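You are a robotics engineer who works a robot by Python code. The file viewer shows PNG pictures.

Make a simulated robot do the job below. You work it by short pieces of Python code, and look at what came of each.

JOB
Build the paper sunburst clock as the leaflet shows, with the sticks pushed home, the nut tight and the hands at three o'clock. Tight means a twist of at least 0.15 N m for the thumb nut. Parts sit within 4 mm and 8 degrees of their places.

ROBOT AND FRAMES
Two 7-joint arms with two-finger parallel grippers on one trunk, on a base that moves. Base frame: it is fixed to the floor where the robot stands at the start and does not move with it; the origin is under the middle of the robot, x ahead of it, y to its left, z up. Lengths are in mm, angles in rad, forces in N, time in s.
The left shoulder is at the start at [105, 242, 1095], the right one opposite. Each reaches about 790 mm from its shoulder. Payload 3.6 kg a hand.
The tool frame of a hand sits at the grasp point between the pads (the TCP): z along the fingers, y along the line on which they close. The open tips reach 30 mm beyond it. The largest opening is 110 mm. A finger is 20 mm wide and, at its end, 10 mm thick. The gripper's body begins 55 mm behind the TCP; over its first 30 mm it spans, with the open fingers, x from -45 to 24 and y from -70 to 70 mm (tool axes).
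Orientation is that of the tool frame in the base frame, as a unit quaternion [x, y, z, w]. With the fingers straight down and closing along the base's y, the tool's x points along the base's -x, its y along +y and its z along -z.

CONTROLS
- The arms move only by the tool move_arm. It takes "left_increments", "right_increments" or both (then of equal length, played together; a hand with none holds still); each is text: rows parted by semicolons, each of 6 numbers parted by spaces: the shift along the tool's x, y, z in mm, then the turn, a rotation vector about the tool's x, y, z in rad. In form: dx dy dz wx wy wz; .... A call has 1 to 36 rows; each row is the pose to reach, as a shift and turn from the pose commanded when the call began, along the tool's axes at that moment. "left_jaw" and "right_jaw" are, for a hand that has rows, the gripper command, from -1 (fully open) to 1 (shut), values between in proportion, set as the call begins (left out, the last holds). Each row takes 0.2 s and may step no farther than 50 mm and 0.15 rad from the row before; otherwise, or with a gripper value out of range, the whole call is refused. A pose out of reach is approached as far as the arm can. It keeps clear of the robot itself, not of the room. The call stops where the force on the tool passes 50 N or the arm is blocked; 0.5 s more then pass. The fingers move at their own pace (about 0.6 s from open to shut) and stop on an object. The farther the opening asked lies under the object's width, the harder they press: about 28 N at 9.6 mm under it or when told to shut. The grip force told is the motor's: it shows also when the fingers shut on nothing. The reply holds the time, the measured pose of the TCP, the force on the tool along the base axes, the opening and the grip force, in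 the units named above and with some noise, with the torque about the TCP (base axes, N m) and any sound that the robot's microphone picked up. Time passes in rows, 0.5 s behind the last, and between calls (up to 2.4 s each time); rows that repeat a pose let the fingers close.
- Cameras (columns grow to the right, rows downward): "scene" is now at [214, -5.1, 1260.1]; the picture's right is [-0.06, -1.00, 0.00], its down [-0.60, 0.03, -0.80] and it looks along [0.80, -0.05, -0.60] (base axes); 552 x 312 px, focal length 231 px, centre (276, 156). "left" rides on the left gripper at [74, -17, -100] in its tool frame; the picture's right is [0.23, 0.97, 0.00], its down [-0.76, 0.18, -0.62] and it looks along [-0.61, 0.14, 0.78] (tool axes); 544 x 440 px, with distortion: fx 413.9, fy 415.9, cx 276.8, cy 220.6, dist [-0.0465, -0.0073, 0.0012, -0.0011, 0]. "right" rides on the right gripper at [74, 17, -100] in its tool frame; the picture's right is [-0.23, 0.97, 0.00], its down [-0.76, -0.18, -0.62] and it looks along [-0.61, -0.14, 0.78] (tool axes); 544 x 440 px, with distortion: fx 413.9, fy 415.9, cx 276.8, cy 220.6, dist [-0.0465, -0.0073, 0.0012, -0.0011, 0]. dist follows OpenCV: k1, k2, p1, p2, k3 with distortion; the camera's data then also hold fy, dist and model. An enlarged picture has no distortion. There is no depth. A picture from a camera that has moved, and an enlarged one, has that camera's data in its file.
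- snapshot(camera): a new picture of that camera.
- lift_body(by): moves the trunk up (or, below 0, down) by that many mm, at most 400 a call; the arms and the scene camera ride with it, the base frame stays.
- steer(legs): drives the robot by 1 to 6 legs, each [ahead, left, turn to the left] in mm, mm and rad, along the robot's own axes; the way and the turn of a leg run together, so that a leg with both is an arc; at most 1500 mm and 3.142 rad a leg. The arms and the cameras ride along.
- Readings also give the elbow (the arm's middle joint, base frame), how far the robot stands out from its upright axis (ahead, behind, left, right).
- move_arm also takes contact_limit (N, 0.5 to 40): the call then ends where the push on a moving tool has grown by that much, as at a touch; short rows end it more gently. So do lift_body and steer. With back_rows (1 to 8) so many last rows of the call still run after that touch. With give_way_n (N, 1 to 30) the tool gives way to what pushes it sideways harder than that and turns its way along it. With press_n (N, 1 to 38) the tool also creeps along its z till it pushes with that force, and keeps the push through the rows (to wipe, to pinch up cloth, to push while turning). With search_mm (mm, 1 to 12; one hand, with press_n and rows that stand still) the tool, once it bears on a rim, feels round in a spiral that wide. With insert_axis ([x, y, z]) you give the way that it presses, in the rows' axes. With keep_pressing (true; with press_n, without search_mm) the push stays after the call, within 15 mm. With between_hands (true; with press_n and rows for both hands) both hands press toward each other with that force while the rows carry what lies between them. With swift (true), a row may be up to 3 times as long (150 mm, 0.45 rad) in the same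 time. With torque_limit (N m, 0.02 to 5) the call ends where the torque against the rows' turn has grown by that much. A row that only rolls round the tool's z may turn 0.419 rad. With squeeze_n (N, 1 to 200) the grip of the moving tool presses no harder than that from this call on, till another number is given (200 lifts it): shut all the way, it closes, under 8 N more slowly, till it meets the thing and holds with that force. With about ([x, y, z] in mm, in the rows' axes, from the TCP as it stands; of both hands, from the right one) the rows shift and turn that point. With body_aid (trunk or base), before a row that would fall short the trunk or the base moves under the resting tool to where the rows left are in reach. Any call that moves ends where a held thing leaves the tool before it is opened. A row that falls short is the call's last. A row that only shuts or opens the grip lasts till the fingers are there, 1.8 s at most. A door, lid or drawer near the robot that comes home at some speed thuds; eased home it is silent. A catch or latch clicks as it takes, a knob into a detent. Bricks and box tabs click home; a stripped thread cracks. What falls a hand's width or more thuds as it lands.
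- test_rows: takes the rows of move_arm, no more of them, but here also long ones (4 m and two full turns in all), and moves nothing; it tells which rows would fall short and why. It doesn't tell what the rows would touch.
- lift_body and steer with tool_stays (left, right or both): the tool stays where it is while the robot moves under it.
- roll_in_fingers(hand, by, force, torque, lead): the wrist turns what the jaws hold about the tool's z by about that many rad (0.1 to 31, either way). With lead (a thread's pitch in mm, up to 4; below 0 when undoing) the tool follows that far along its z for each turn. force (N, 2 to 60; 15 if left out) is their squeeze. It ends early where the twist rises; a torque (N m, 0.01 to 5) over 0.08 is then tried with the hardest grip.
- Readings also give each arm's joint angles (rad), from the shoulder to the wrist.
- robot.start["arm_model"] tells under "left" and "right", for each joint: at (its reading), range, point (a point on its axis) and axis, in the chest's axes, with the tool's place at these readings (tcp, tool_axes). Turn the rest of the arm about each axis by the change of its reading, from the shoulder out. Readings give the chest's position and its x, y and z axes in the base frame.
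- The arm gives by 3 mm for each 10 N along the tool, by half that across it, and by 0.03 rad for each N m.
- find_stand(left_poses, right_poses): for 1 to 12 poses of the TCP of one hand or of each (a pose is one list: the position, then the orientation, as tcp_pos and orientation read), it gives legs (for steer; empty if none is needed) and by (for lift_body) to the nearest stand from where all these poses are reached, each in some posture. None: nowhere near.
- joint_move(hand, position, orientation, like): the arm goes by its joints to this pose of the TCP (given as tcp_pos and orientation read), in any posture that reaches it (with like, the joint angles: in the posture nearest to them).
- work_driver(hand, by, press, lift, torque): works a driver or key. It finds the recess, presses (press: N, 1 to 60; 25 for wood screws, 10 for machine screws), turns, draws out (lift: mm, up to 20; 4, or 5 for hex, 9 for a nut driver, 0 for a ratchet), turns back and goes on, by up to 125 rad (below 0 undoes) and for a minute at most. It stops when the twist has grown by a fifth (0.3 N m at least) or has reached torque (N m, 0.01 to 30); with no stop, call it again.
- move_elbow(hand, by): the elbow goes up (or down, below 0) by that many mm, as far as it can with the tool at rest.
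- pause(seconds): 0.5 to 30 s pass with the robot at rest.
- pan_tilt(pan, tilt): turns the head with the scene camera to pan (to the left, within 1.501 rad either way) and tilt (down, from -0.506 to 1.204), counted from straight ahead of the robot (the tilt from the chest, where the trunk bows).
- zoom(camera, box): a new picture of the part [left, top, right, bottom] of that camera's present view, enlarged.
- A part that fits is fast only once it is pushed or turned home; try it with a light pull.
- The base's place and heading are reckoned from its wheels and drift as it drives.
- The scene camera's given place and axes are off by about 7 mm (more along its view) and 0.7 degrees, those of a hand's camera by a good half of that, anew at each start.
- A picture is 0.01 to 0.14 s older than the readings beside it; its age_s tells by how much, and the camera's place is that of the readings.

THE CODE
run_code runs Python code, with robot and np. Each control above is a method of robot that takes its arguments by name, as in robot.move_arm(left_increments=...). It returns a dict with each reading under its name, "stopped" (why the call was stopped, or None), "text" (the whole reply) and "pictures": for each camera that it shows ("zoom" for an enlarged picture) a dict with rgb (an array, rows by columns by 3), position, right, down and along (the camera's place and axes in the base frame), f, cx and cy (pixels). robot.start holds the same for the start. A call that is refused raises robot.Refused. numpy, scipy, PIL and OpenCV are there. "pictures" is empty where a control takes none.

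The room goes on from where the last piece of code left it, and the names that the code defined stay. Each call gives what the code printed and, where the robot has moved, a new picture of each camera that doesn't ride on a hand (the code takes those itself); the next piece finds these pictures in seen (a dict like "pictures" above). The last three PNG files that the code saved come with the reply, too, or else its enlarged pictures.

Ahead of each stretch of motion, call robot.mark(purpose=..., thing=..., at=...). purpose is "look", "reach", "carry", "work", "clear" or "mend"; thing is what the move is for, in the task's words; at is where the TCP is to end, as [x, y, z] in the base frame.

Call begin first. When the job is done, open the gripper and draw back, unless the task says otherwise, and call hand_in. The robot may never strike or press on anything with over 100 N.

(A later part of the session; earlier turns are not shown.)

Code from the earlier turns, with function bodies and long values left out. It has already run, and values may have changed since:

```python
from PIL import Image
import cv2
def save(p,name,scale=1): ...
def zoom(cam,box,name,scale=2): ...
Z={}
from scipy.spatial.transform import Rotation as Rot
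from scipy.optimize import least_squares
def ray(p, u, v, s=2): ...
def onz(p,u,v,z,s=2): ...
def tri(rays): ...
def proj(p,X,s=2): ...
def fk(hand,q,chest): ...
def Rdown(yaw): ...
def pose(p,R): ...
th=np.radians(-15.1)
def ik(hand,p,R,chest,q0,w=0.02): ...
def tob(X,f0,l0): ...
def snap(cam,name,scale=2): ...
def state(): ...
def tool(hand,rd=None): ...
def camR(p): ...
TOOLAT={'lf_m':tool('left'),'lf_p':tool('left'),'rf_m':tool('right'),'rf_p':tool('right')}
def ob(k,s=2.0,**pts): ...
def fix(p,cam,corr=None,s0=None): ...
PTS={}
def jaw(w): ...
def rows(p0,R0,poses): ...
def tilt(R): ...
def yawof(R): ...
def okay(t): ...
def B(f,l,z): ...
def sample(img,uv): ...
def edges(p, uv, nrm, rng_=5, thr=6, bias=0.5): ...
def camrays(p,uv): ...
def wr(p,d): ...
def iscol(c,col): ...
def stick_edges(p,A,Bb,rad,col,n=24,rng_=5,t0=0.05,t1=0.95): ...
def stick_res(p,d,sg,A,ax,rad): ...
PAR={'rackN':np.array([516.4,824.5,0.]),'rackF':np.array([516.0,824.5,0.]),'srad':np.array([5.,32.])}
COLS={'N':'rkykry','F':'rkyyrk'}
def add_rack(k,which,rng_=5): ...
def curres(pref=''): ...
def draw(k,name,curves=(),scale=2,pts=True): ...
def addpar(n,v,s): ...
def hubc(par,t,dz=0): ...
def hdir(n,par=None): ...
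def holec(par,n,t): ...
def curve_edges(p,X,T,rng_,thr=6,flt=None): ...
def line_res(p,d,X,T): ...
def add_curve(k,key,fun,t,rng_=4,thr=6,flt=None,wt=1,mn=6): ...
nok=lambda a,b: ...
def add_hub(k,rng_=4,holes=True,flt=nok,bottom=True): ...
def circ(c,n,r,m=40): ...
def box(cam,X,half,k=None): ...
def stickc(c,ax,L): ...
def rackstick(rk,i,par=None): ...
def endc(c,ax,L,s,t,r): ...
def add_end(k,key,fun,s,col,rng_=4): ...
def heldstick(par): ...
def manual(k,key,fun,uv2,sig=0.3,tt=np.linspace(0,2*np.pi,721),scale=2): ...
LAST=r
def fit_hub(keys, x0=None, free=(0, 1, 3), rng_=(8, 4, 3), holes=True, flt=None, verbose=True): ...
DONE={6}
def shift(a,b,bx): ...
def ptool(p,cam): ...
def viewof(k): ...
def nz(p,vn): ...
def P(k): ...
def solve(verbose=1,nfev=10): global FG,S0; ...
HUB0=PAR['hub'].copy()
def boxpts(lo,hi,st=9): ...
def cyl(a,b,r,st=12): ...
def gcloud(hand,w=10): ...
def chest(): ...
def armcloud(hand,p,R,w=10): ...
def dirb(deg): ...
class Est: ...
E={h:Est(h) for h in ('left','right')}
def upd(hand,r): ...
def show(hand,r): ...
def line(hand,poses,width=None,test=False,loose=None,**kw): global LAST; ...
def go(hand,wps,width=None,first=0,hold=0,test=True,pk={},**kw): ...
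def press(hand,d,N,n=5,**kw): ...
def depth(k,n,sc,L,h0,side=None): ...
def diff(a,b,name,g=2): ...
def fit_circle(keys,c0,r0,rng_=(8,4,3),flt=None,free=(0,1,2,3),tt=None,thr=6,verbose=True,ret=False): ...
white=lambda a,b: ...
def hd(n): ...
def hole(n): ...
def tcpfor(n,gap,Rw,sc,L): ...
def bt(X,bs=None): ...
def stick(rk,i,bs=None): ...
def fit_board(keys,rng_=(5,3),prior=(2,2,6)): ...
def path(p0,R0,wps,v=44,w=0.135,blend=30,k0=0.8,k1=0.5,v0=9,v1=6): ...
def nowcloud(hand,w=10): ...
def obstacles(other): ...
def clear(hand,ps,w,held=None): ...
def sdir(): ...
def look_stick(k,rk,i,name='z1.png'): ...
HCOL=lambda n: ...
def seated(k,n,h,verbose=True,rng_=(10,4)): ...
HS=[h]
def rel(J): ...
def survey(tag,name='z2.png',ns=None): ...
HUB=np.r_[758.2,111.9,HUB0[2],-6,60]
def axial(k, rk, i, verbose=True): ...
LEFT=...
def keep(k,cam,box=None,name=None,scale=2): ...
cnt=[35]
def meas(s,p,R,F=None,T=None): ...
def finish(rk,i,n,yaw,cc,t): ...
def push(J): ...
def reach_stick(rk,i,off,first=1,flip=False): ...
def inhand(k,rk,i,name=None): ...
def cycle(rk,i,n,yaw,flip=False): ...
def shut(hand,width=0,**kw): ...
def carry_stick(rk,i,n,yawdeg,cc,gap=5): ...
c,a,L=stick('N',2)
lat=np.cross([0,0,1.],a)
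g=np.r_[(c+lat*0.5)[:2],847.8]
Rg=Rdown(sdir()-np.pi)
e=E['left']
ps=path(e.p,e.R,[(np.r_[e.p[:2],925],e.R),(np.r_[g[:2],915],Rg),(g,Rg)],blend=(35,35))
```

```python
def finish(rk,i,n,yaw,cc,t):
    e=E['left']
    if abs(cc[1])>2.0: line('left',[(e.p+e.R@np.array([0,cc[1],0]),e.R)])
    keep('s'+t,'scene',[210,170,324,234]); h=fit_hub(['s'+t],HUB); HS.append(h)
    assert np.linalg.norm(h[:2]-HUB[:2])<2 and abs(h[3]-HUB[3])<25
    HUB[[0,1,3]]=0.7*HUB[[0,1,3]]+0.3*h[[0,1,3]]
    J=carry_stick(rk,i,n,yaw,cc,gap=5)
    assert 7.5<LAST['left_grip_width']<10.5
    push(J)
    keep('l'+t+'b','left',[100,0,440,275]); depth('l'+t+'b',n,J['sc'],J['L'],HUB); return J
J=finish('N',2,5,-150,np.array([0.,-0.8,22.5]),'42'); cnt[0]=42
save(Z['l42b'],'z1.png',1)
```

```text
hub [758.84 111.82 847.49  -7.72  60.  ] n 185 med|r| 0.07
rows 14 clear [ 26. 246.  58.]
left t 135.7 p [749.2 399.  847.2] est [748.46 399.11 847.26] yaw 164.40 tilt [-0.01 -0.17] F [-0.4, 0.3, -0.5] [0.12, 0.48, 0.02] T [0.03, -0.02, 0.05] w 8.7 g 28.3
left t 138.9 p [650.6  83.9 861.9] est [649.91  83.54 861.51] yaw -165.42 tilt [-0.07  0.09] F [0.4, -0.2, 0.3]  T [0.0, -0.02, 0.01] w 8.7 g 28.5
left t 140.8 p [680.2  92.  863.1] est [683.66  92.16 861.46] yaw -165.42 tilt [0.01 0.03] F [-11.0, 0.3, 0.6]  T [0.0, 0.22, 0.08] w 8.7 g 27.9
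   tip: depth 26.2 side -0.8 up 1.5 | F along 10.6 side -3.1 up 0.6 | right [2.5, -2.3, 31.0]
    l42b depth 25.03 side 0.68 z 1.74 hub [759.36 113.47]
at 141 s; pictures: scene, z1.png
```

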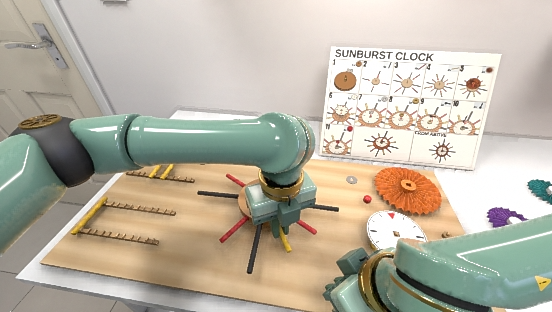

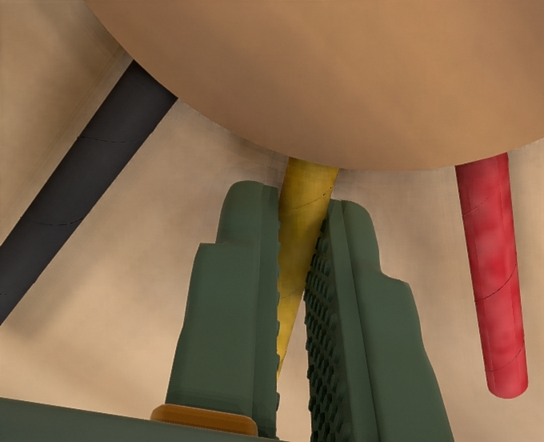

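```python
def cycle(rk,i,n,yaw,flip=False):
    cnt[0]+=1; t=str(cnt[0])
    reach_stick(rk,i,0,flip=flip)
    keep('l'+t,'left',[100,0,440,275]); cc=inhand('l'+t,rk,i); cc[0]=np.clip(cc[0]-1.0,-3,3)
    assert abs(cc[1])<4.5
    return finish(rk,i,n,yaw,cc,t)
J=cycle('F',3,11,-150,True)
J=cycle('F',2,2,-60,True)
save(Z['l43b'],'z1.png',1); save(Z['l44b'],'z2.png',1)
```

```text
rows 17 clear [ 66. 216.  40.]
left t 145.5 p [921.  385.  847.9] est [920.09 384.89 848.23] yaw 164.83 tilt [ 0.01 -0.1 ] F [0.8, 0.2, -0.1]  T [0.01, -0.01, -0.01] w 20.7 g 0.0
   stick in tool [ 2.65  0.26 24.32] shift [ 0.31 -0.08] n 55
   corrected [ 1.62  0.26 24.32] 2
hub [758.91 111.96 847.49  -5.68  60.  ] n 164 med|r| 0.07
rows 12 clear [250. 138.  65.]
left t 146.1 p [920.5 385.4 848.3] est [920.01 385.2  848.39] yaw 164.87 tilt [ 0.01 -0.16] F [0.3, 0.1, 0.3] [-0.26, 0.25, 0.11] T [0.01, 0.02, -0.01] w 8.8 g 28.2
left t 148.9 p [867.5 139.2 863.3] est [866.9  139.76 862.21] yaw -165.44 tilt [0.15 0.08] F [0.1, -0.1, -0.4]  T [-0.01, 0.0, 0.03] w 8.8 g 28.5
left t 150.7 p [835.5 131.4 862.7] est [833.28 131.25 862.25] yaw -165.41 tilt [-0.01 -0.01] F [5.8, 0.4, -0.1]  T [0.02, -0.14, 0.04] w 8.8 g 28.7
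   tip: depth 27.4 side -0.4 up 0.7 | F along 5.7 side -1.1 up -0.1 | right [-0.8, -2.0, 32.7]
    l43b depth 27.22 side -0.52 z 0.63 hub [758.83 112.18]
rows 12 clear [216. 140.  40.]
left t 154.6 p [913.8 352.4 847.1] est [913.26 353.15 847.5 ] yaw 164.46 tilt [-0.11  0.04] F [-0.2, 0.3, 0.8]  T [0.01, -0.01, 0.0] w 20.7 g 0.0
   stick in tool [-1.43 -0.41 22.75] shift [ 0.89 -0.08] n 59
   corrected [ 0.96 -0.41 22.75] 1
hub [758.17 111.58 847.49  -5.68  60.  ] n 164 med|r| 0.08
rows 22 clear [106.  71.  55.]
left t 155.2 p [913.9 354.2 847.4] est [913.08 353.54 847.56] yaw 164.41 tilt [-0.15  0.05] F [1.2, 1.3, -0.1] [0.29, 0.64, 0.13] T [0.03, 0.0, 0.02] w 8.7 g 28.3
left t 159.9 p [787.9   2.5 861.2] est [787.36   2.45 861.03] yaw -75.47 tilt [0.03 0.03] F [0.9, -0.4, -0.1]  T [0.01, -0.01, 0.0] w 8.7 g 27.7
left t 161.9 p [778.9  33.9 862.3] est [777.93  36.78 861.48] yaw -75.45 tilt [-0.02  0.01] F [2.9, -8.1, -0.2]  T [-0.18, -0.05, 0.0] w 8.7 g 28.0
   tip: depth 27.6 side -0.1 up 0.5 | F along 8.6 side 0.8 up -0.2 | right [-0.5, 2.9, 32.3]
    l44b depth 28.24 side -0.39 z 0.24 hub [758.57 111.74]
at 162 s; pictures: scene, z1.png, z2.png
```

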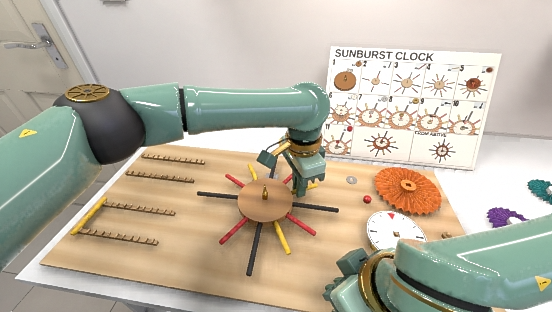

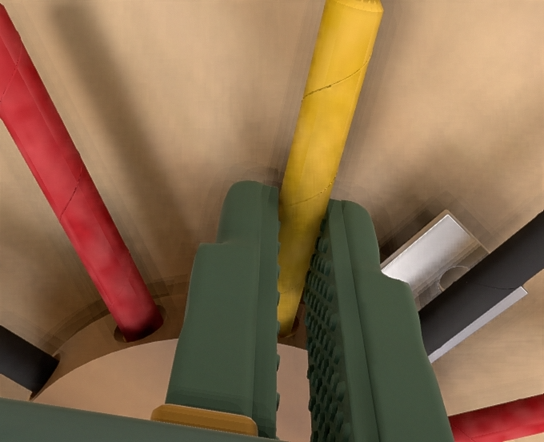

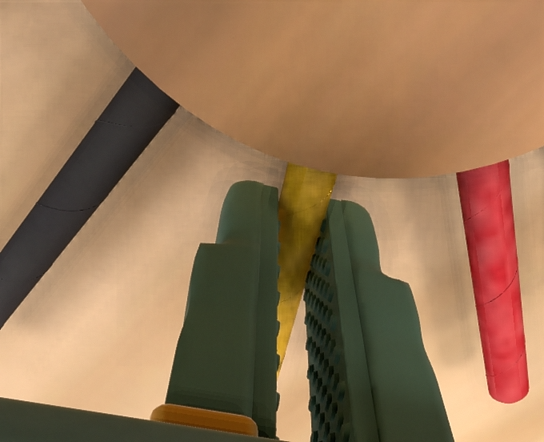

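```python
reach_stick('N',5,0)
keep('l45','left',[100,0,440,275]); cc=inhand('l45','N',5); cc[0]=np.clip(cc[0]-1.0,-3,3)
def seated2(k,n,h,droop=0.031):
    p=P(k); col=HCOL(n); L=125 if col=='k' else 95; par=dict(PAR,hub=h); u=hdir(n,par); w=np.cross([0,0,1.],u); H=np.r_[h[:2],h[2]-9-0.35]+60*u; x=np.array([26.,0.])
    def st(x): a=u+w*x[1]/100-[0,0,droop]; a/=np.linalg.norm(a); return H+a*(L/2-x[0]),a,L
    for rg in (10,4):
        c,a,_=st(x); e,sg=stick_edges(p,c-a*L/2,c+a*L/2,4.92,col,rng_=min(rg,6),t0=0.5); d=camrays(p,e) if len(e) else None
        Ee=c+a*L/2; v=Ee-p['position']; v/=np.linalg.norm(v); t=np.linspace(0,2*np.pi,72,endpoint=False); X,T=endc(c,a,L,1,t,3.8); o=a-v*(v@a); q=(X-Ee)@o; t=t[q>0.75*q.max()]
        e2,ok=curve_edges(p,*endc(c,a,L,1,t,3.8),rg,6,lambda A,Bq:iscol(A,col)^iscol(Bq,col))
        if ok.sum()<5 or d is None: return None
        d2=camrays(p,e2[ok]); t=t[ok]
        x=least_squares(lambda x:np.r_[stick_res(p,d,sg,*st(x)[:2],4.92),line_res(p,d2,*endc(*st(x),1,t,3.8))],x,loss='cauchy',f_scale=0.3).x
    return x
def survey(tag,name='z2.png',ns=None,h=None):
    if h is None: keep(tag+'h','scene',[210,170,324,234]); h=fit_hub([tag+'h'],HUB); HS.append(h)
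    keep(tag+'a','scene',[150,145,390,281],name)
    for n in (ns or sorted(DONE)):
        X=hole(n)+hd(n)*(70 if n%3==0 else 45); keep(tag+'n','scene',box('scene',X,50)); x=seated2(tag+'n',n,h)
        print(n,'not seen' if x is None else 'depth %.1f swing %.1f'%(x[0],np.degrees(x[1]/100)),end=' | ')
    print()
survey('s45')
```

```text
rows 19 clear [106. 104.  26.]
left t 167.2 p [773.7 488.7 848.1] est [773.57 490.17 847.96] yaw -15.49 tilt [0.09 0.08] F [0.1, -0.2, 0.2]  T [0.0, -0.01, -0.05] w 21.2 g 0.0
   stick in tool [-0.9   1.41 23.23] shift [ 1.09 -0.15] n 47
   corrected [-1.7   1.41 23.23] 2
hub [758.48 112.35 847.49  -5.68  60.  ] n 156 med|r| 0.07
0 depth 25.8 swing -0.3 | 1 depth 25.9 swing -0.7 | 2 depth 25.7 swing -1.1 | 3 depth 25.7 swing 0.1 | 4 depth 25.9 swing 0.5 | 5 depth 25.9 swing 0.7 | 6 depth 25.9 swing 0.7 | 7 depth 25.9 swing -2.1 | 9 depth 25.8 swing 0.3 | 10 depth 25.8 swing -0.4 | 11 depth 25.8 swing 0.2 |
at 167 s; pictures: scene, z2.png
```

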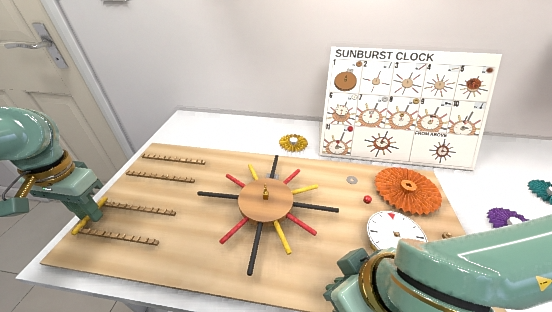

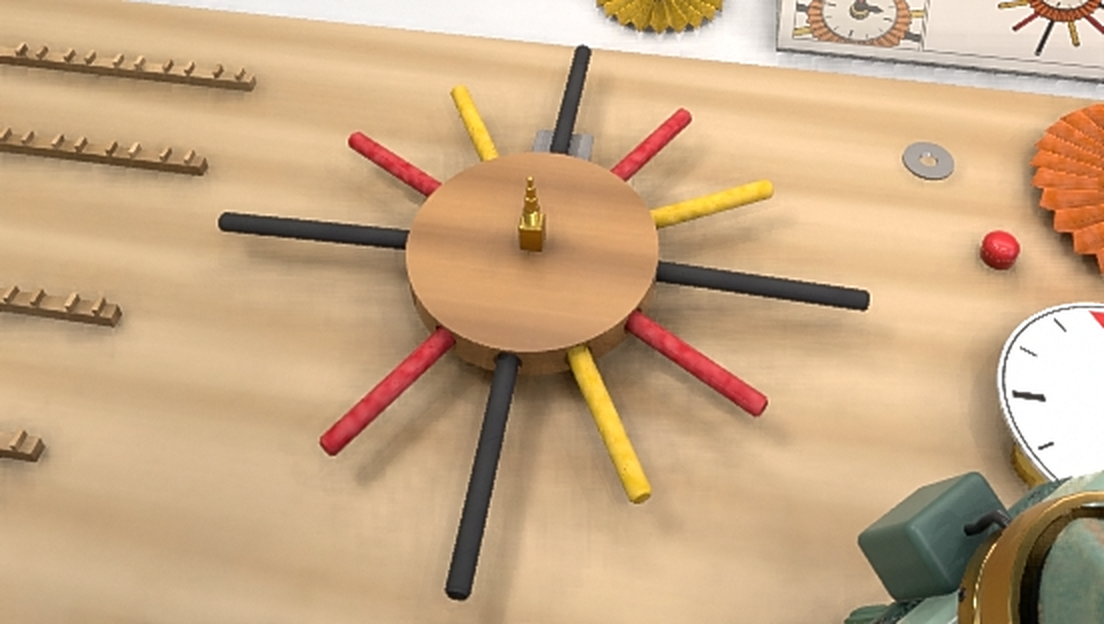

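```python
keep('s45s','scene',box('scene',np.r_[HUB[:2],870],46)); HS45=HS[-1].copy()
J=finish('N',5,8,-60,cc,'45')
save(Z['l45b'],'z1.png',1)
p=P('s45s'); u_,v_=proj(p,np.r_[HS45[:2],870],1)[0]; x0,y0=int(u_)-45,int(v_)-70
im=cv2.resize(Z['s45s']['rgb'].astype(np.uint8)[y0:y0+140,x0:x0+90],None,fx=6,fy=6,interpolation=cv2.INTER_CUBIC)
for z in range(0,50,5):
    q=(proj(p,np.r_[HS45[:2],HS45[2]+z],1)[0]-[x0,y0]+0.5)*6; cv2.line(im,(int(q[0])+110,int(q[1])),(int(q[0])+150,int(q[1])),(0,0,255),1); cv2.putText(im,str(z),(int(q[0])+155,int(q[1])+5),0,0.5,(0,0,255)); cv2.circle(im,(int(q[0]),int(q[1])),2,(0,0,255),-1)
print('px/mm',np.linalg.norm(proj(p,np.r_[HS45[:2],870]+p['right'],1)-proj(p,np.r_[HS45[:2],870],1))*6)
p=P('s_hub'); u_,v_=proj(p,np.r_[HUB0[:2],870],1)[0]; x0,y0=int(u_)-45,int(v_)-70
im2=cv2.resize(Z['s_hub']['rgb'].astype(np.uint8)[y0:y0+140,x0:x0+90],None,fx=6,fy=6,interpolation=cv2.INTER_CUBIC)
for z in range(0,50,5):
    q=(proj(p,np.r_[HUB0[:2],HUB0[2]+z],1)[0]-[x0,y0]+0.5)*6; cv2.line(im2,(int(q[0])+110,int(q[1])),(int(q[0])+150,int(q[1])),(0,0,255),1); cv2.putText(im2,str(z),(int(q[0])+155,int(q[1])+5),0,0.5,(0,0,255)); cv2.circle(im2,(int(q[0]),int(q[1])),2,(0,0,255),-1)
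print('px/mm',np.linalg.norm(proj(p,np.r_[HUB0[:2],870]+p['right'],1)-proj(p,np.r_[HUB0[:2],870],1))*6)
Image.fromarray(np.hstack([im,im2])).save('z2.png')
```

```text
hub [758.48 112.35 847.49  -5.68  60.  ] n 152 med|r| 0.07
rows 14 clear [147. 286.  65.]
left t 167.8 p [773.6 491.5 848.5] est [773.48 490.33 847.71] yaw -15.42 tilt [0.13 0.04] F [1.0, 2.9, 0.8] [0.39, 1.97, 0.29] T [0.09, -0.01, -0.05] w 8.5 g 28.2
left t 170.9 p [730.  223.5 861.8] est [729.26 223.23 861.57] yaw -75.34 tilt [0.03 0.  ] F [0.0, -0.8, 0.0]  T [0.0, 0.0, 0.0] w 8.5 g 28.4
left t 172.8 p [739.1 192.8 863.6] est [738.5  189.81 862.02] yaw -75.40 tilt [0.04 0.02] F [-1.0, 5.1, 0.8]  T [0.08, 0.08, -0.05] w 8.5 g 27.9
   tip: depth 27.2 side -0.9 up 1.0 | F along 5.2 side -0.3 up 0.8 | right [1.3, -3.0, 31.7]
    l45b depth 27.44 side -0.39 z 0.19 hub [758.02 111.88]
px/mm 16.913108172534976
px/mm 13.062608502702687
at 173 s; pictures: scene, z1.png, z2.png
```

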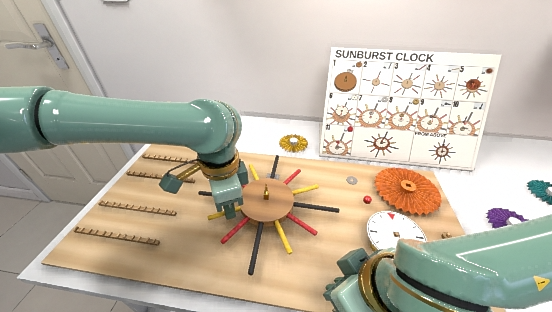

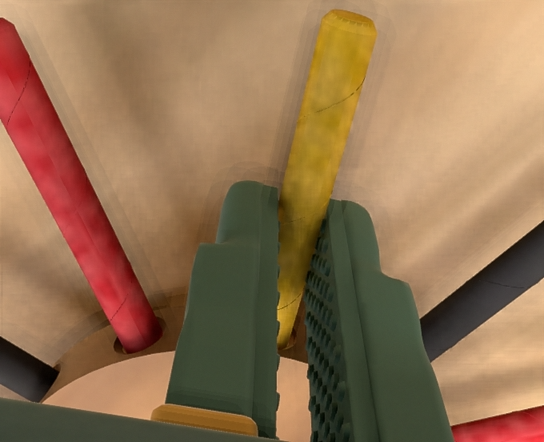

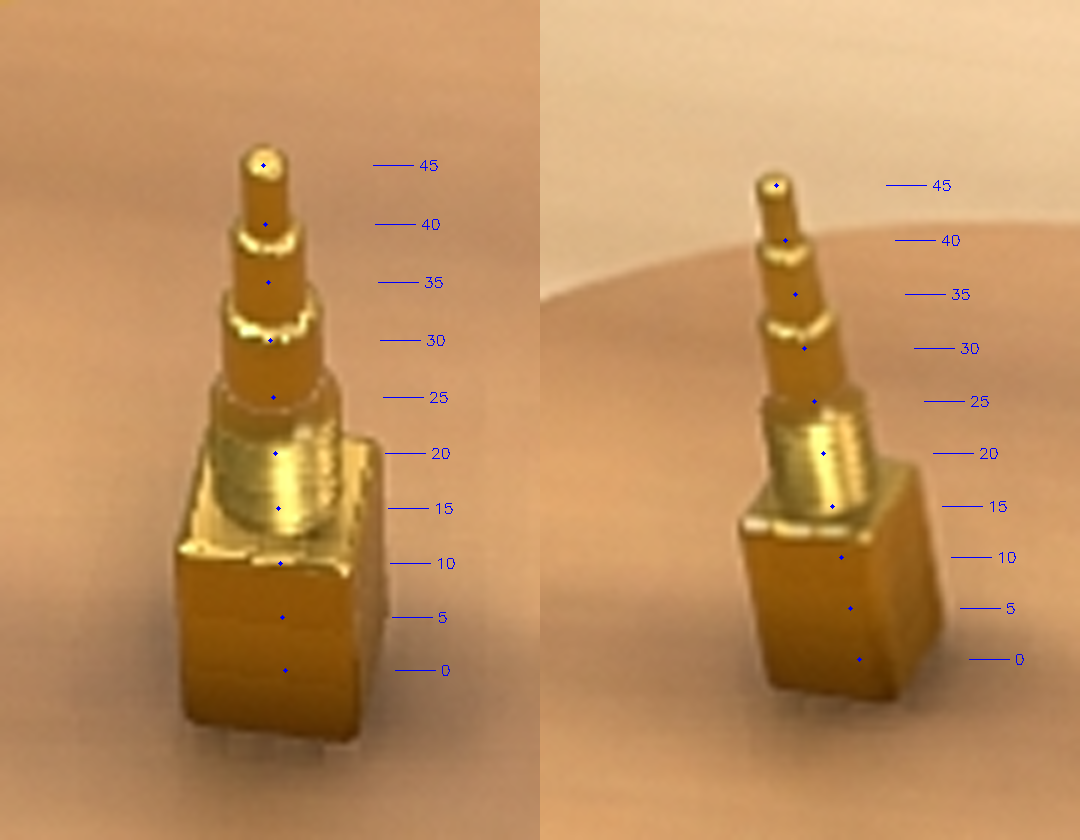

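```python
def both(pl,pr,wl=None,wr_=None,test=True,**kw):
    global LAST
    n=max(len(pl),len(pr)); pl=pl+[pl[-1]]*(n-len(pl)); pr=pr+[pr[-1]]*(n-len(pr))
    a={'left_increments':rows(E['left'].p,E['left'].R,pl),'right_increments':rows(E['right'].p,E['right'].R,pr)}
    if test:
        t=robot.test_rows(**a); assert okay(t),t['text']
    if wl is not None: a['left_jaw']=jaw(wl)
    if wr_ is not None: a['right_jaw']=jaw(wr_)
    r=robot.move_arm(**a,**kw); LAST=r
    for h,ps in (('left',pl),('right',pr)):
        if r['stopped']: E[h].P+=np.eye(3)*400; E[h].Q+=1e4
        E[h].step(*ps[-1]); upd(h,r); show(h,r)
    return r
BS=np.array([5.6,-2.2,-1.5])
ROS=bt(PTS['ros']); print(ROS)
eL,eR=E['left'],E['right']; hb=np.r_[HUB[:2],0]
tl=np.radians(28); dl=dirb(112); RLp=Rot.from_rotvec(np.cross([0,0,1],dl)*tl).as_matrix()@Rdown(th+np.radians(112-180)); pLp=hb+dl*208+[0,0,975]
pl=[(eL.p,eL.R)]+path(eL.p,eL.R,[(np.r_[eL.p[:2],925],eL.R),(pLp,RLp)],blend=35)
gR=np.r_[ROS[:2],ROS[2]+23.5]; R0r=Rdown(th-0.004)
eR.P[2,2]+=4
pr=[(eR.p,eR.R)]+path(eR.p,eR.R,[(eR.p+[0,0,95],eR.R),(gR+[0,0,72],R0r)],blend=50)
print(len(pl),len(pr),clear('right',pr,50))
robot.mark(purpose='reach',thing='rosette',at=gR.tolist())
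both(pl,pr,21,46)
keep('r46','right',None,'z1.png',1); keep('r46z','right',box('right',ROS,75),'z2.png');
```

```text
[ 769.67 -231.92  833.53]
10 14 [124.  61. 184.]
Traceback (most recent call last):
  File "code71", line 25, in <module>
    both(pl,pr,21,46)
    ~~~~^^^^^^^^^^^^^
  File "code71", line 7, in both
    t=robot.test_rows(**a); assert okay(t),t['text']
                                   ~~~~^^^
AssertionError: right hand would fall short: row 13, 14 (row 13: joint 7 at its end (1 is at the shoulder); short by 7.0 mm and 0.017 rad; another posture of the arm reaches the last pose; with body_aid the robot looks for a place from which the rows are in reach)
at 173 s; pictures: scene
```

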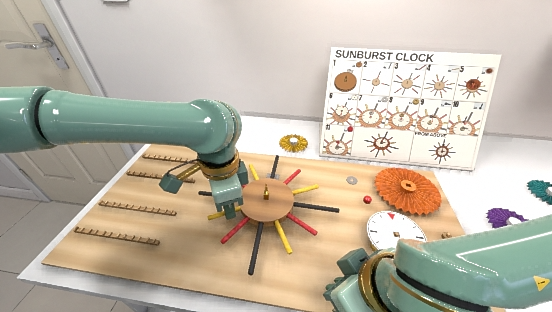

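```python
R0r=Rdown(th-np.radians(50))
pr=[(eR.p,eR.R)]+path(eR.p,eR.R,[(eR.p+[0,0,95],eR.R),(gR+[0,0,72],R0r)],blend=50)
print(len(pl),len(pr),clear('right',pr,50))
both(pl,pr,21,46)
keep('r46','right',None,'z1.png',1); keep('r46z','right',box('right',ROS,75),'z2.png');
```

```text
10 18 [120.  29. 180.]
left t 178.5 p [733.  319.4 975.6] est [733.09 318.68 974.9 ] yaw -83.09 tilt [-27.87  -3.46] F [-0.4, -0.2, 0.3]  T [-0.01, 0.02, 0.01] w 20.9 g 0.1
right t 178.5 p [ 768.2 -232.   926.7] est [ 768.79 -232.08  927.17] yaw -65.14 tilt [ 0.09 -0.15] F [0.7, 0.1, 0.8]  T [0.01, 0.02, -0.04] w 46.2 g 0.1
at 179 s; pictures: scene, z1.png, z2.png
```

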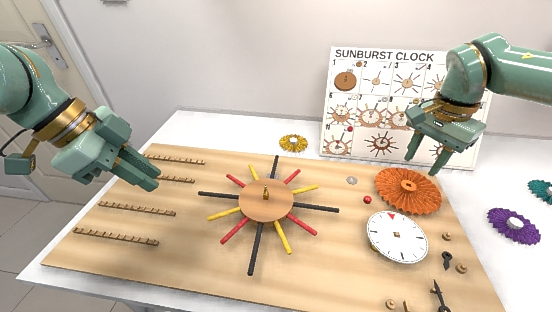

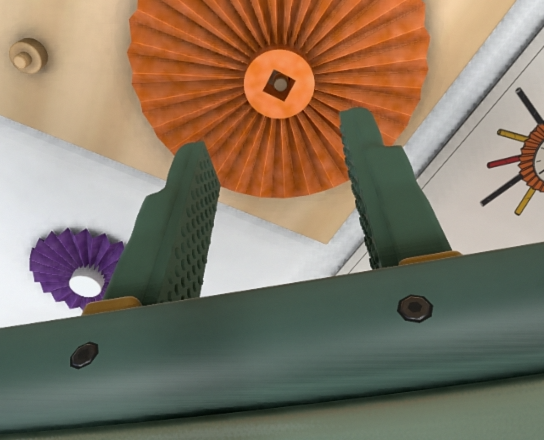

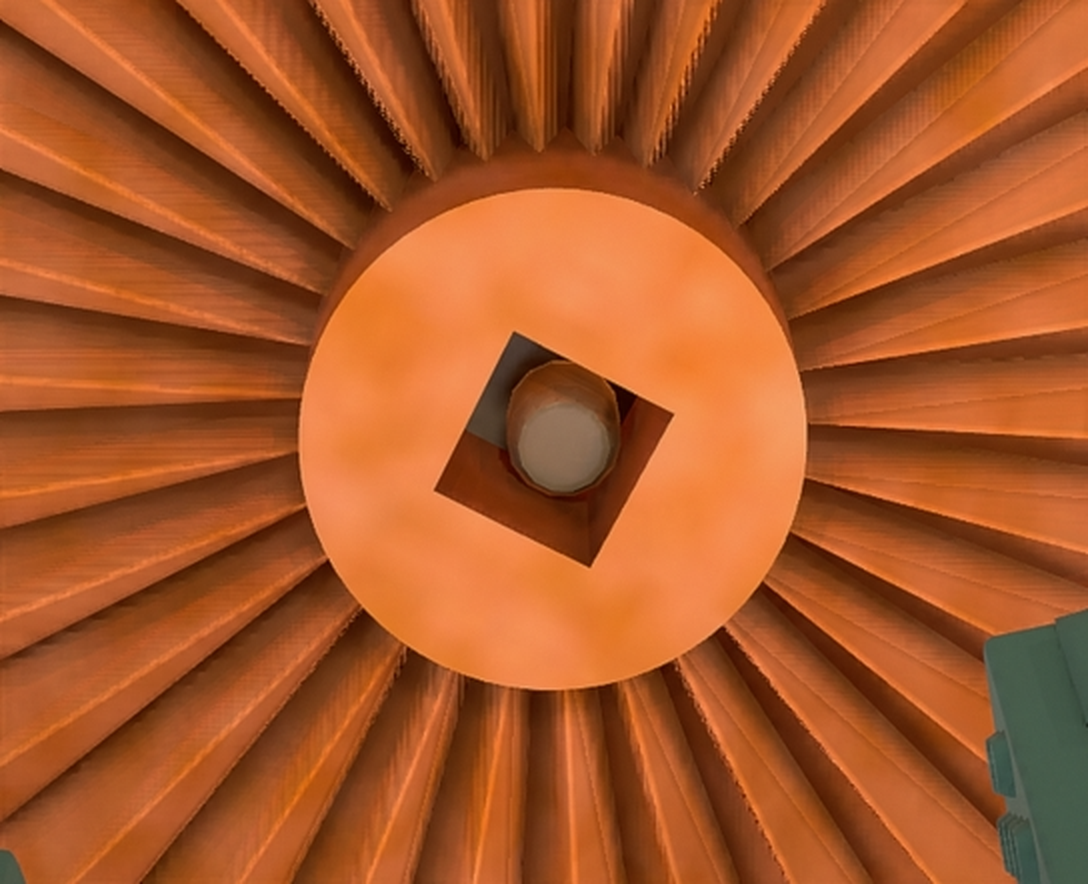

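```python
keep('s46_parts','scene',[330,160,520,312],'z1.png')
keep('s46_nut','scene',[335,222,427,274],'z2.png')
for z in (812,815,818): print(z,tob(onz(P('r12'),8,462,z),0,0))
print(tob(bt(PTS['nut']),0,0),tob(bt(PTS['dialc']),0,0))
save(Z['s12_parts'],'z3.png',2)
```

```text
812 [652.12  75.27 812.  ]
815 [646.03  75.81 815.  ]
818 [639.94  76.36 818.  ]
[554.39 105.41 818.77] [660.87  38.53 836.52]
at 179 s; pictures: z1.png, z2.png, z3.png
```

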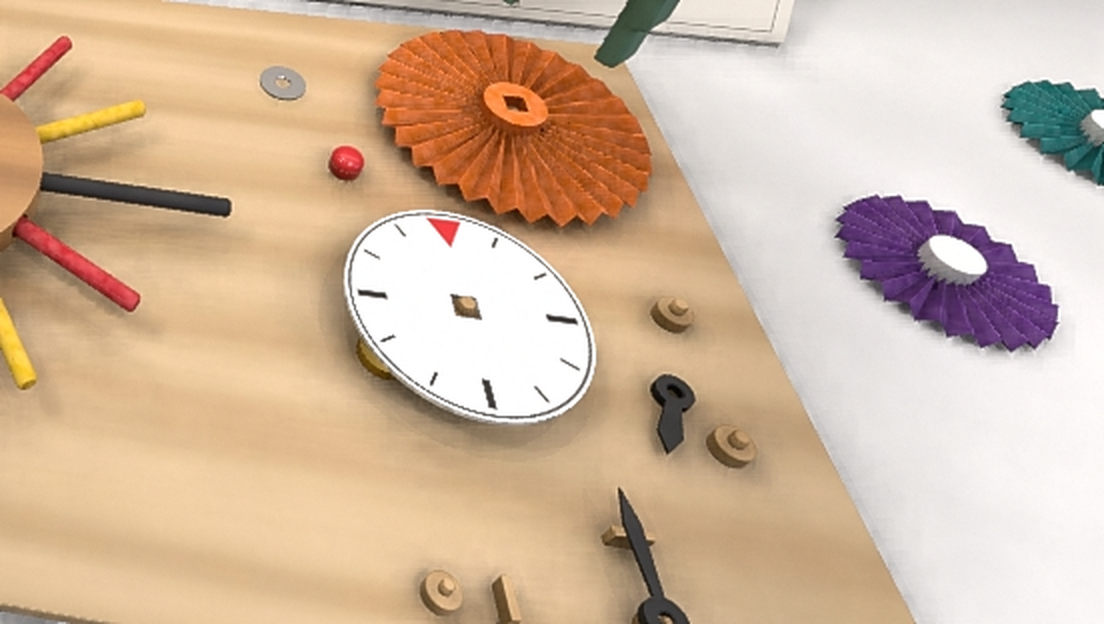

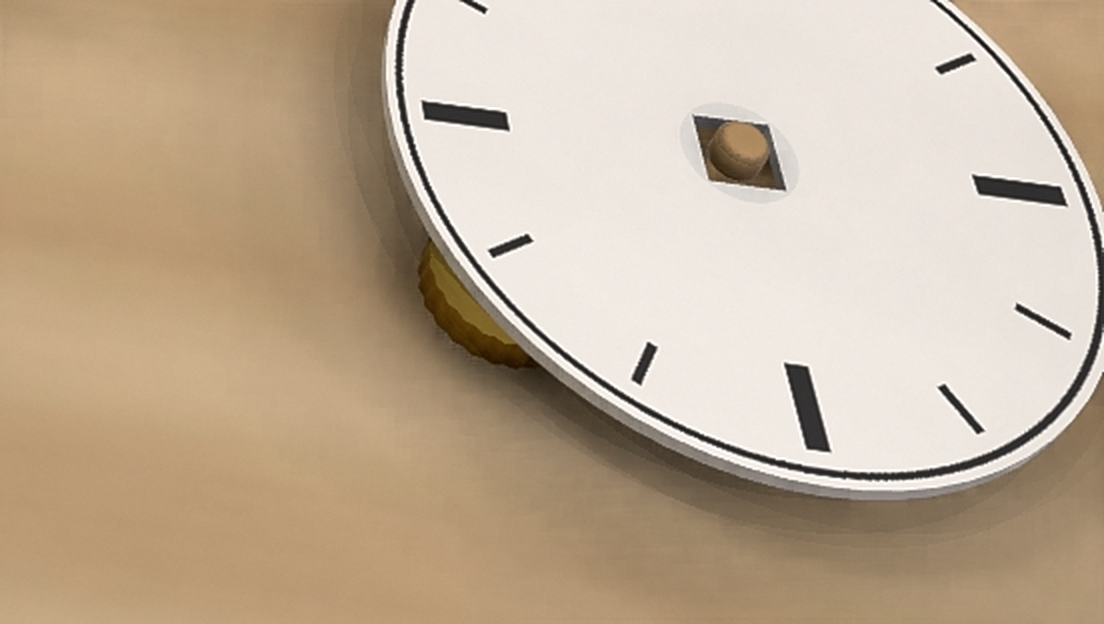

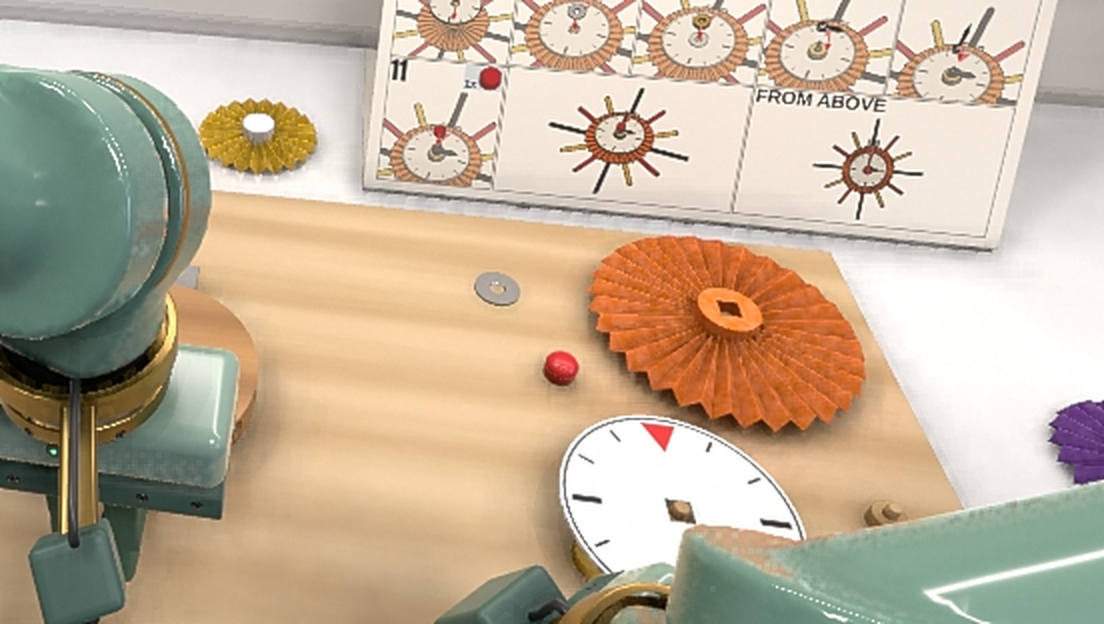

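```python
def fit_square(k,c0,half,yaw,rng_=(6,3),free=(0,1,3,4),thr=6):
    p=P(k); x=np.r_[c0,half,yaw].astype(float); free=list(free); b=x.copy()
    def f(x,t):
        i=np.floor(t); s=(t-i)*2-1; a=x[4]+i*np.pi/2; n=np.c_[np.cos(a),np.sin(a),0*a]; T=np.c_[-np.sin(a),np.cos(a),0*a]
        return x[:3]+x[3]*(n+T*s[:,None]),T
    t=np.concatenate([i+np.linspace(0.15,0.85,12) for i in range(4)])
    for rg in rng_:
        e,ok=curve_edges(p,*f(x,t),rg,thr); d=camrays(p,e[ok])
        def res(y): x[free]=y; return np.r_[line_res(p,d,*f(x,t[ok])),(y-b[free])*0.01]
        s=least_squares(res,x[free].copy(),loss='cauchy',f_scale=0.1); x[free]=s.x
    print('square',x[:4],'yaw rel board %.2f'%np.degrees(x[4]-th),'n',ok.sum(),'med %.3f'%np.median(np.abs(s.fun))); return x
keep('s46_ros','scene',box('scene',ROS,46))
for z in (832,833.5,835):
    c=onz(P('r46z'),553,440,z); a=fit_circle(['r46z'],c,15,free=(0,1,3),rng_=(14,5,3)); b=fit_circle(['s46_ros'],np.r_[ROS[:2],z],15,free=(0,1,3),rng_=(6,3)); 
c=onz(P('r46z'),553,449,833.5); sq=fit_square('r46z',c,5.5,th)
t,R=TOOLAT['r46z']; print(R.T@(sq[:3]-t),t,E['right'].p)
draw('s46_ros','z1.png',[circ(np.r_[ROS[:2],z],[0,0,1],16) for z in (833.5,825)])
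```

```text
circle [ 770.45 -232.72  832.     17.16] n 123 med 0.01
circle [ 771.44 -233.92  832.     17.13] n 123 med 0.03
circle [ 770.33 -232.16  833.5    17.03] n 123 med 0.01
circle [ 770.21 -232.62  833.5    17.07] n 123 med 0.03
circle [ 770.2  -231.61  835.     16.9 ] n 123 med 0.01
circle [ 768.99 -231.31  835.     17.01] n 123 med 0.03
square [ 770.32 -232.16  833.5     5.99] yaw rel board -0.27 n 48 med 0.009
[-0.64  1.17 94.  ] [ 768.63 -232.29  927.49] [ 768.79 -232.08  927.17]
at 179 s; pictures: z1.png
```

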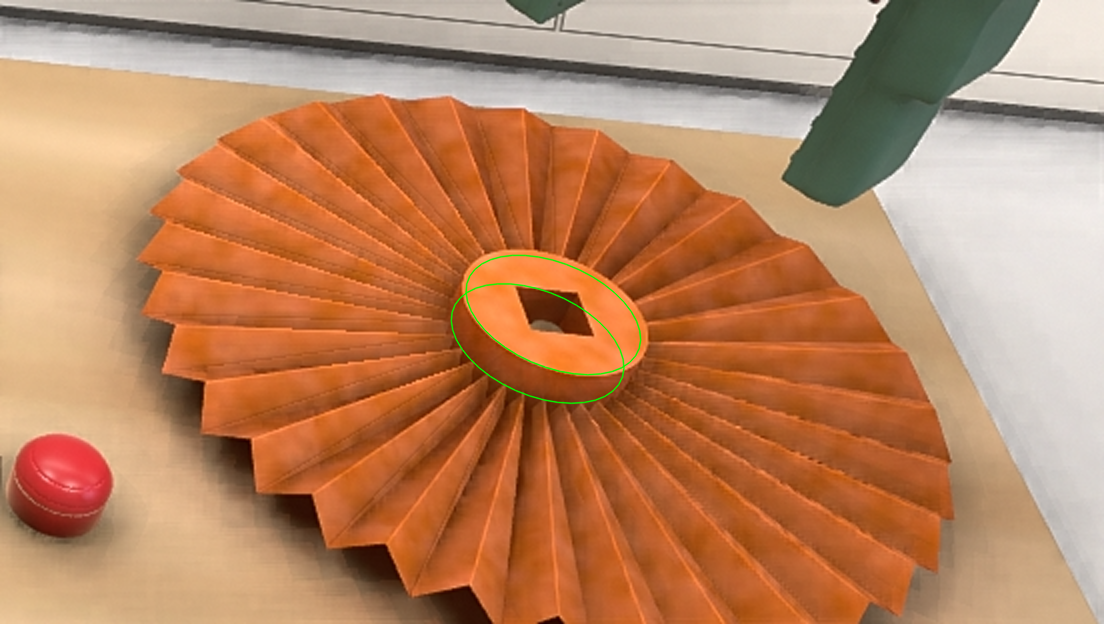

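```python
e=E['right']; g=e.p+e.R@np.array([-0.6,1.1,69.6])
robot.mark(purpose='reach',thing='rosette',at=g.tolist())
both([(E['left'].p,E['left'].R)],path(e.p,e.R,[(g,e.R)]),wl=110)
keep('r47','right',box('right',ROS,110),'z1.png')
c=onz(P('r47'),*proj(P('r47'),np.r_[770.3,-232.3,833.6])[0],833.6)
def inh(k,x): t,R=TOOLAT[k]; v=R.T@(x[:3]-t); print('   in tool',v); return v
a=fit_circle(['r47'],c,17,free=(0,1,2),rng_=(14,5,3),flt=None); inh('r47',a)
```

```text
left t 180.0 p [733.3 319.4 976.1] est [733.07 318.74 975.04] yaw -83.08 tilt [-27.88  -3.46] F [0.3, -0.2, -0.1]  T [0.01, -0.03, 0.03] w 109.9 g 0.2
right t 180.0 p [ 770.4 -232.2  856.9] est [ 770.18 -232.2   857.54] yaw -65.18 tilt [ 0.12 -0.19] F [1.1, 0.1, 0.5]  T [0.02, 0.02, 0.0] w 46.2 g 0.1
circle [ 770.42 -231.37  833.58   17.  ] n 123 med 0.01
   in tool [ 0.8   0.87 24.56]
at 180 s; pictures: scene, z1.png
```

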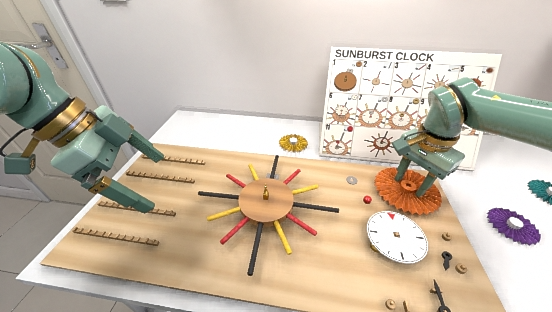

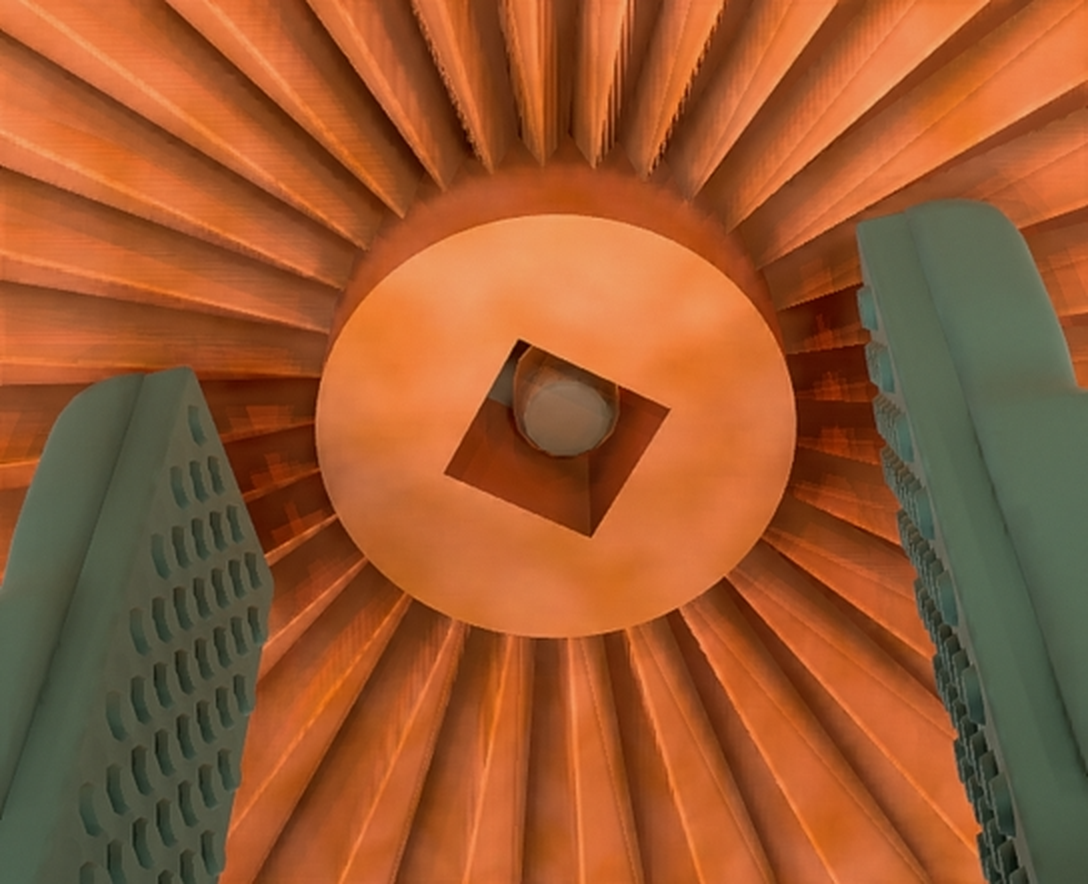

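```python
keep('l47','left',box('left',np.r_[HUB[:2],865],110),'z2.png')
keep('s47h','scene',[210,170,324,234]); h=fit_hub(['s47h'],HUB); hl=fit_hub(['l47'],HUB,free=(0,1)); print(np.mean([x[[0,1,3]] for x in HS[-6:]],0))
shut('right',squeeze_n=16)
keep('r48','right',box('right',ROS,110))
a=fit_circle(['r48'],a[:3],17,free=(0,1,2),rng_=(14,5,3)); v=inh('r48',a); sq=fit_square('r48',a[:3],6,th)
t,R=TOOLAT['r48']; dyaw=sq[4]-yawof(R); print('square yaw in tool',np.degrees(dyaw))
```

```text
hub [758.81 111.35 847.49  -5.68  60.  ] n 156 med|r| 0.07
hub [757.6  114.85 847.49  -5.68  60.  ] n 144 med|r| 0.27
[758.63 111.96  -6.3 ]
right t 181.3 p [ 770.3 -232.4  856.7] est [ 770.25 -232.52  857.63] yaw -65.22 tilt [ 0.11 -0.16] F [-0.4, -0.1, -0.1] [0.03, -0.13, -0.01] T [0.0, -0.02, 0.02] w 33.3 g 17.3
circle [ 770.06 -228.67  839.51   17.  ] n 60 med 0.15
   in tool [ 4.81  1.8  19.33]
square [ 770.65 -228.81  839.51    5.76] yaw rel board 1.62 n 22 med 0.005
square yaw in tool 51.77750738015956
at 181 s; pictures: scene, z2.png
```

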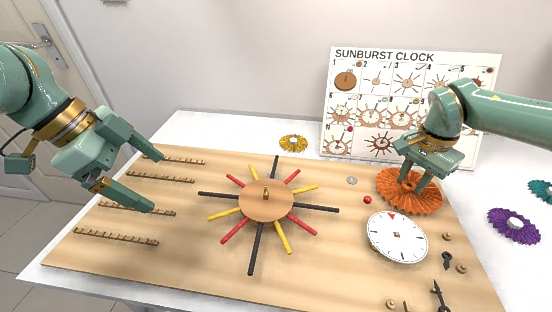

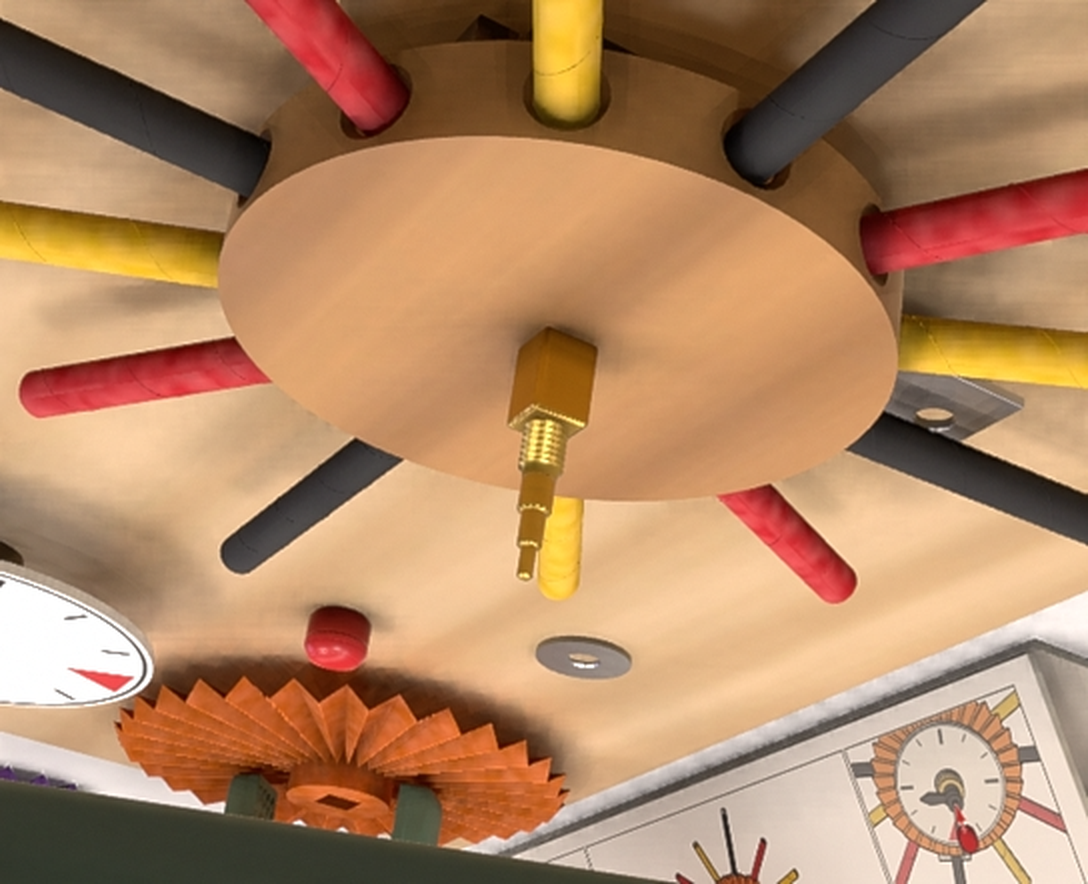

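```python
draw('r48','z1.png',[circ(a[:3],[0,0,1],17)]); keep('l48','left',box('left',ROS,60),'z2.png');
```

```text
at 181 s; pictures: z1.png, z2.png
```

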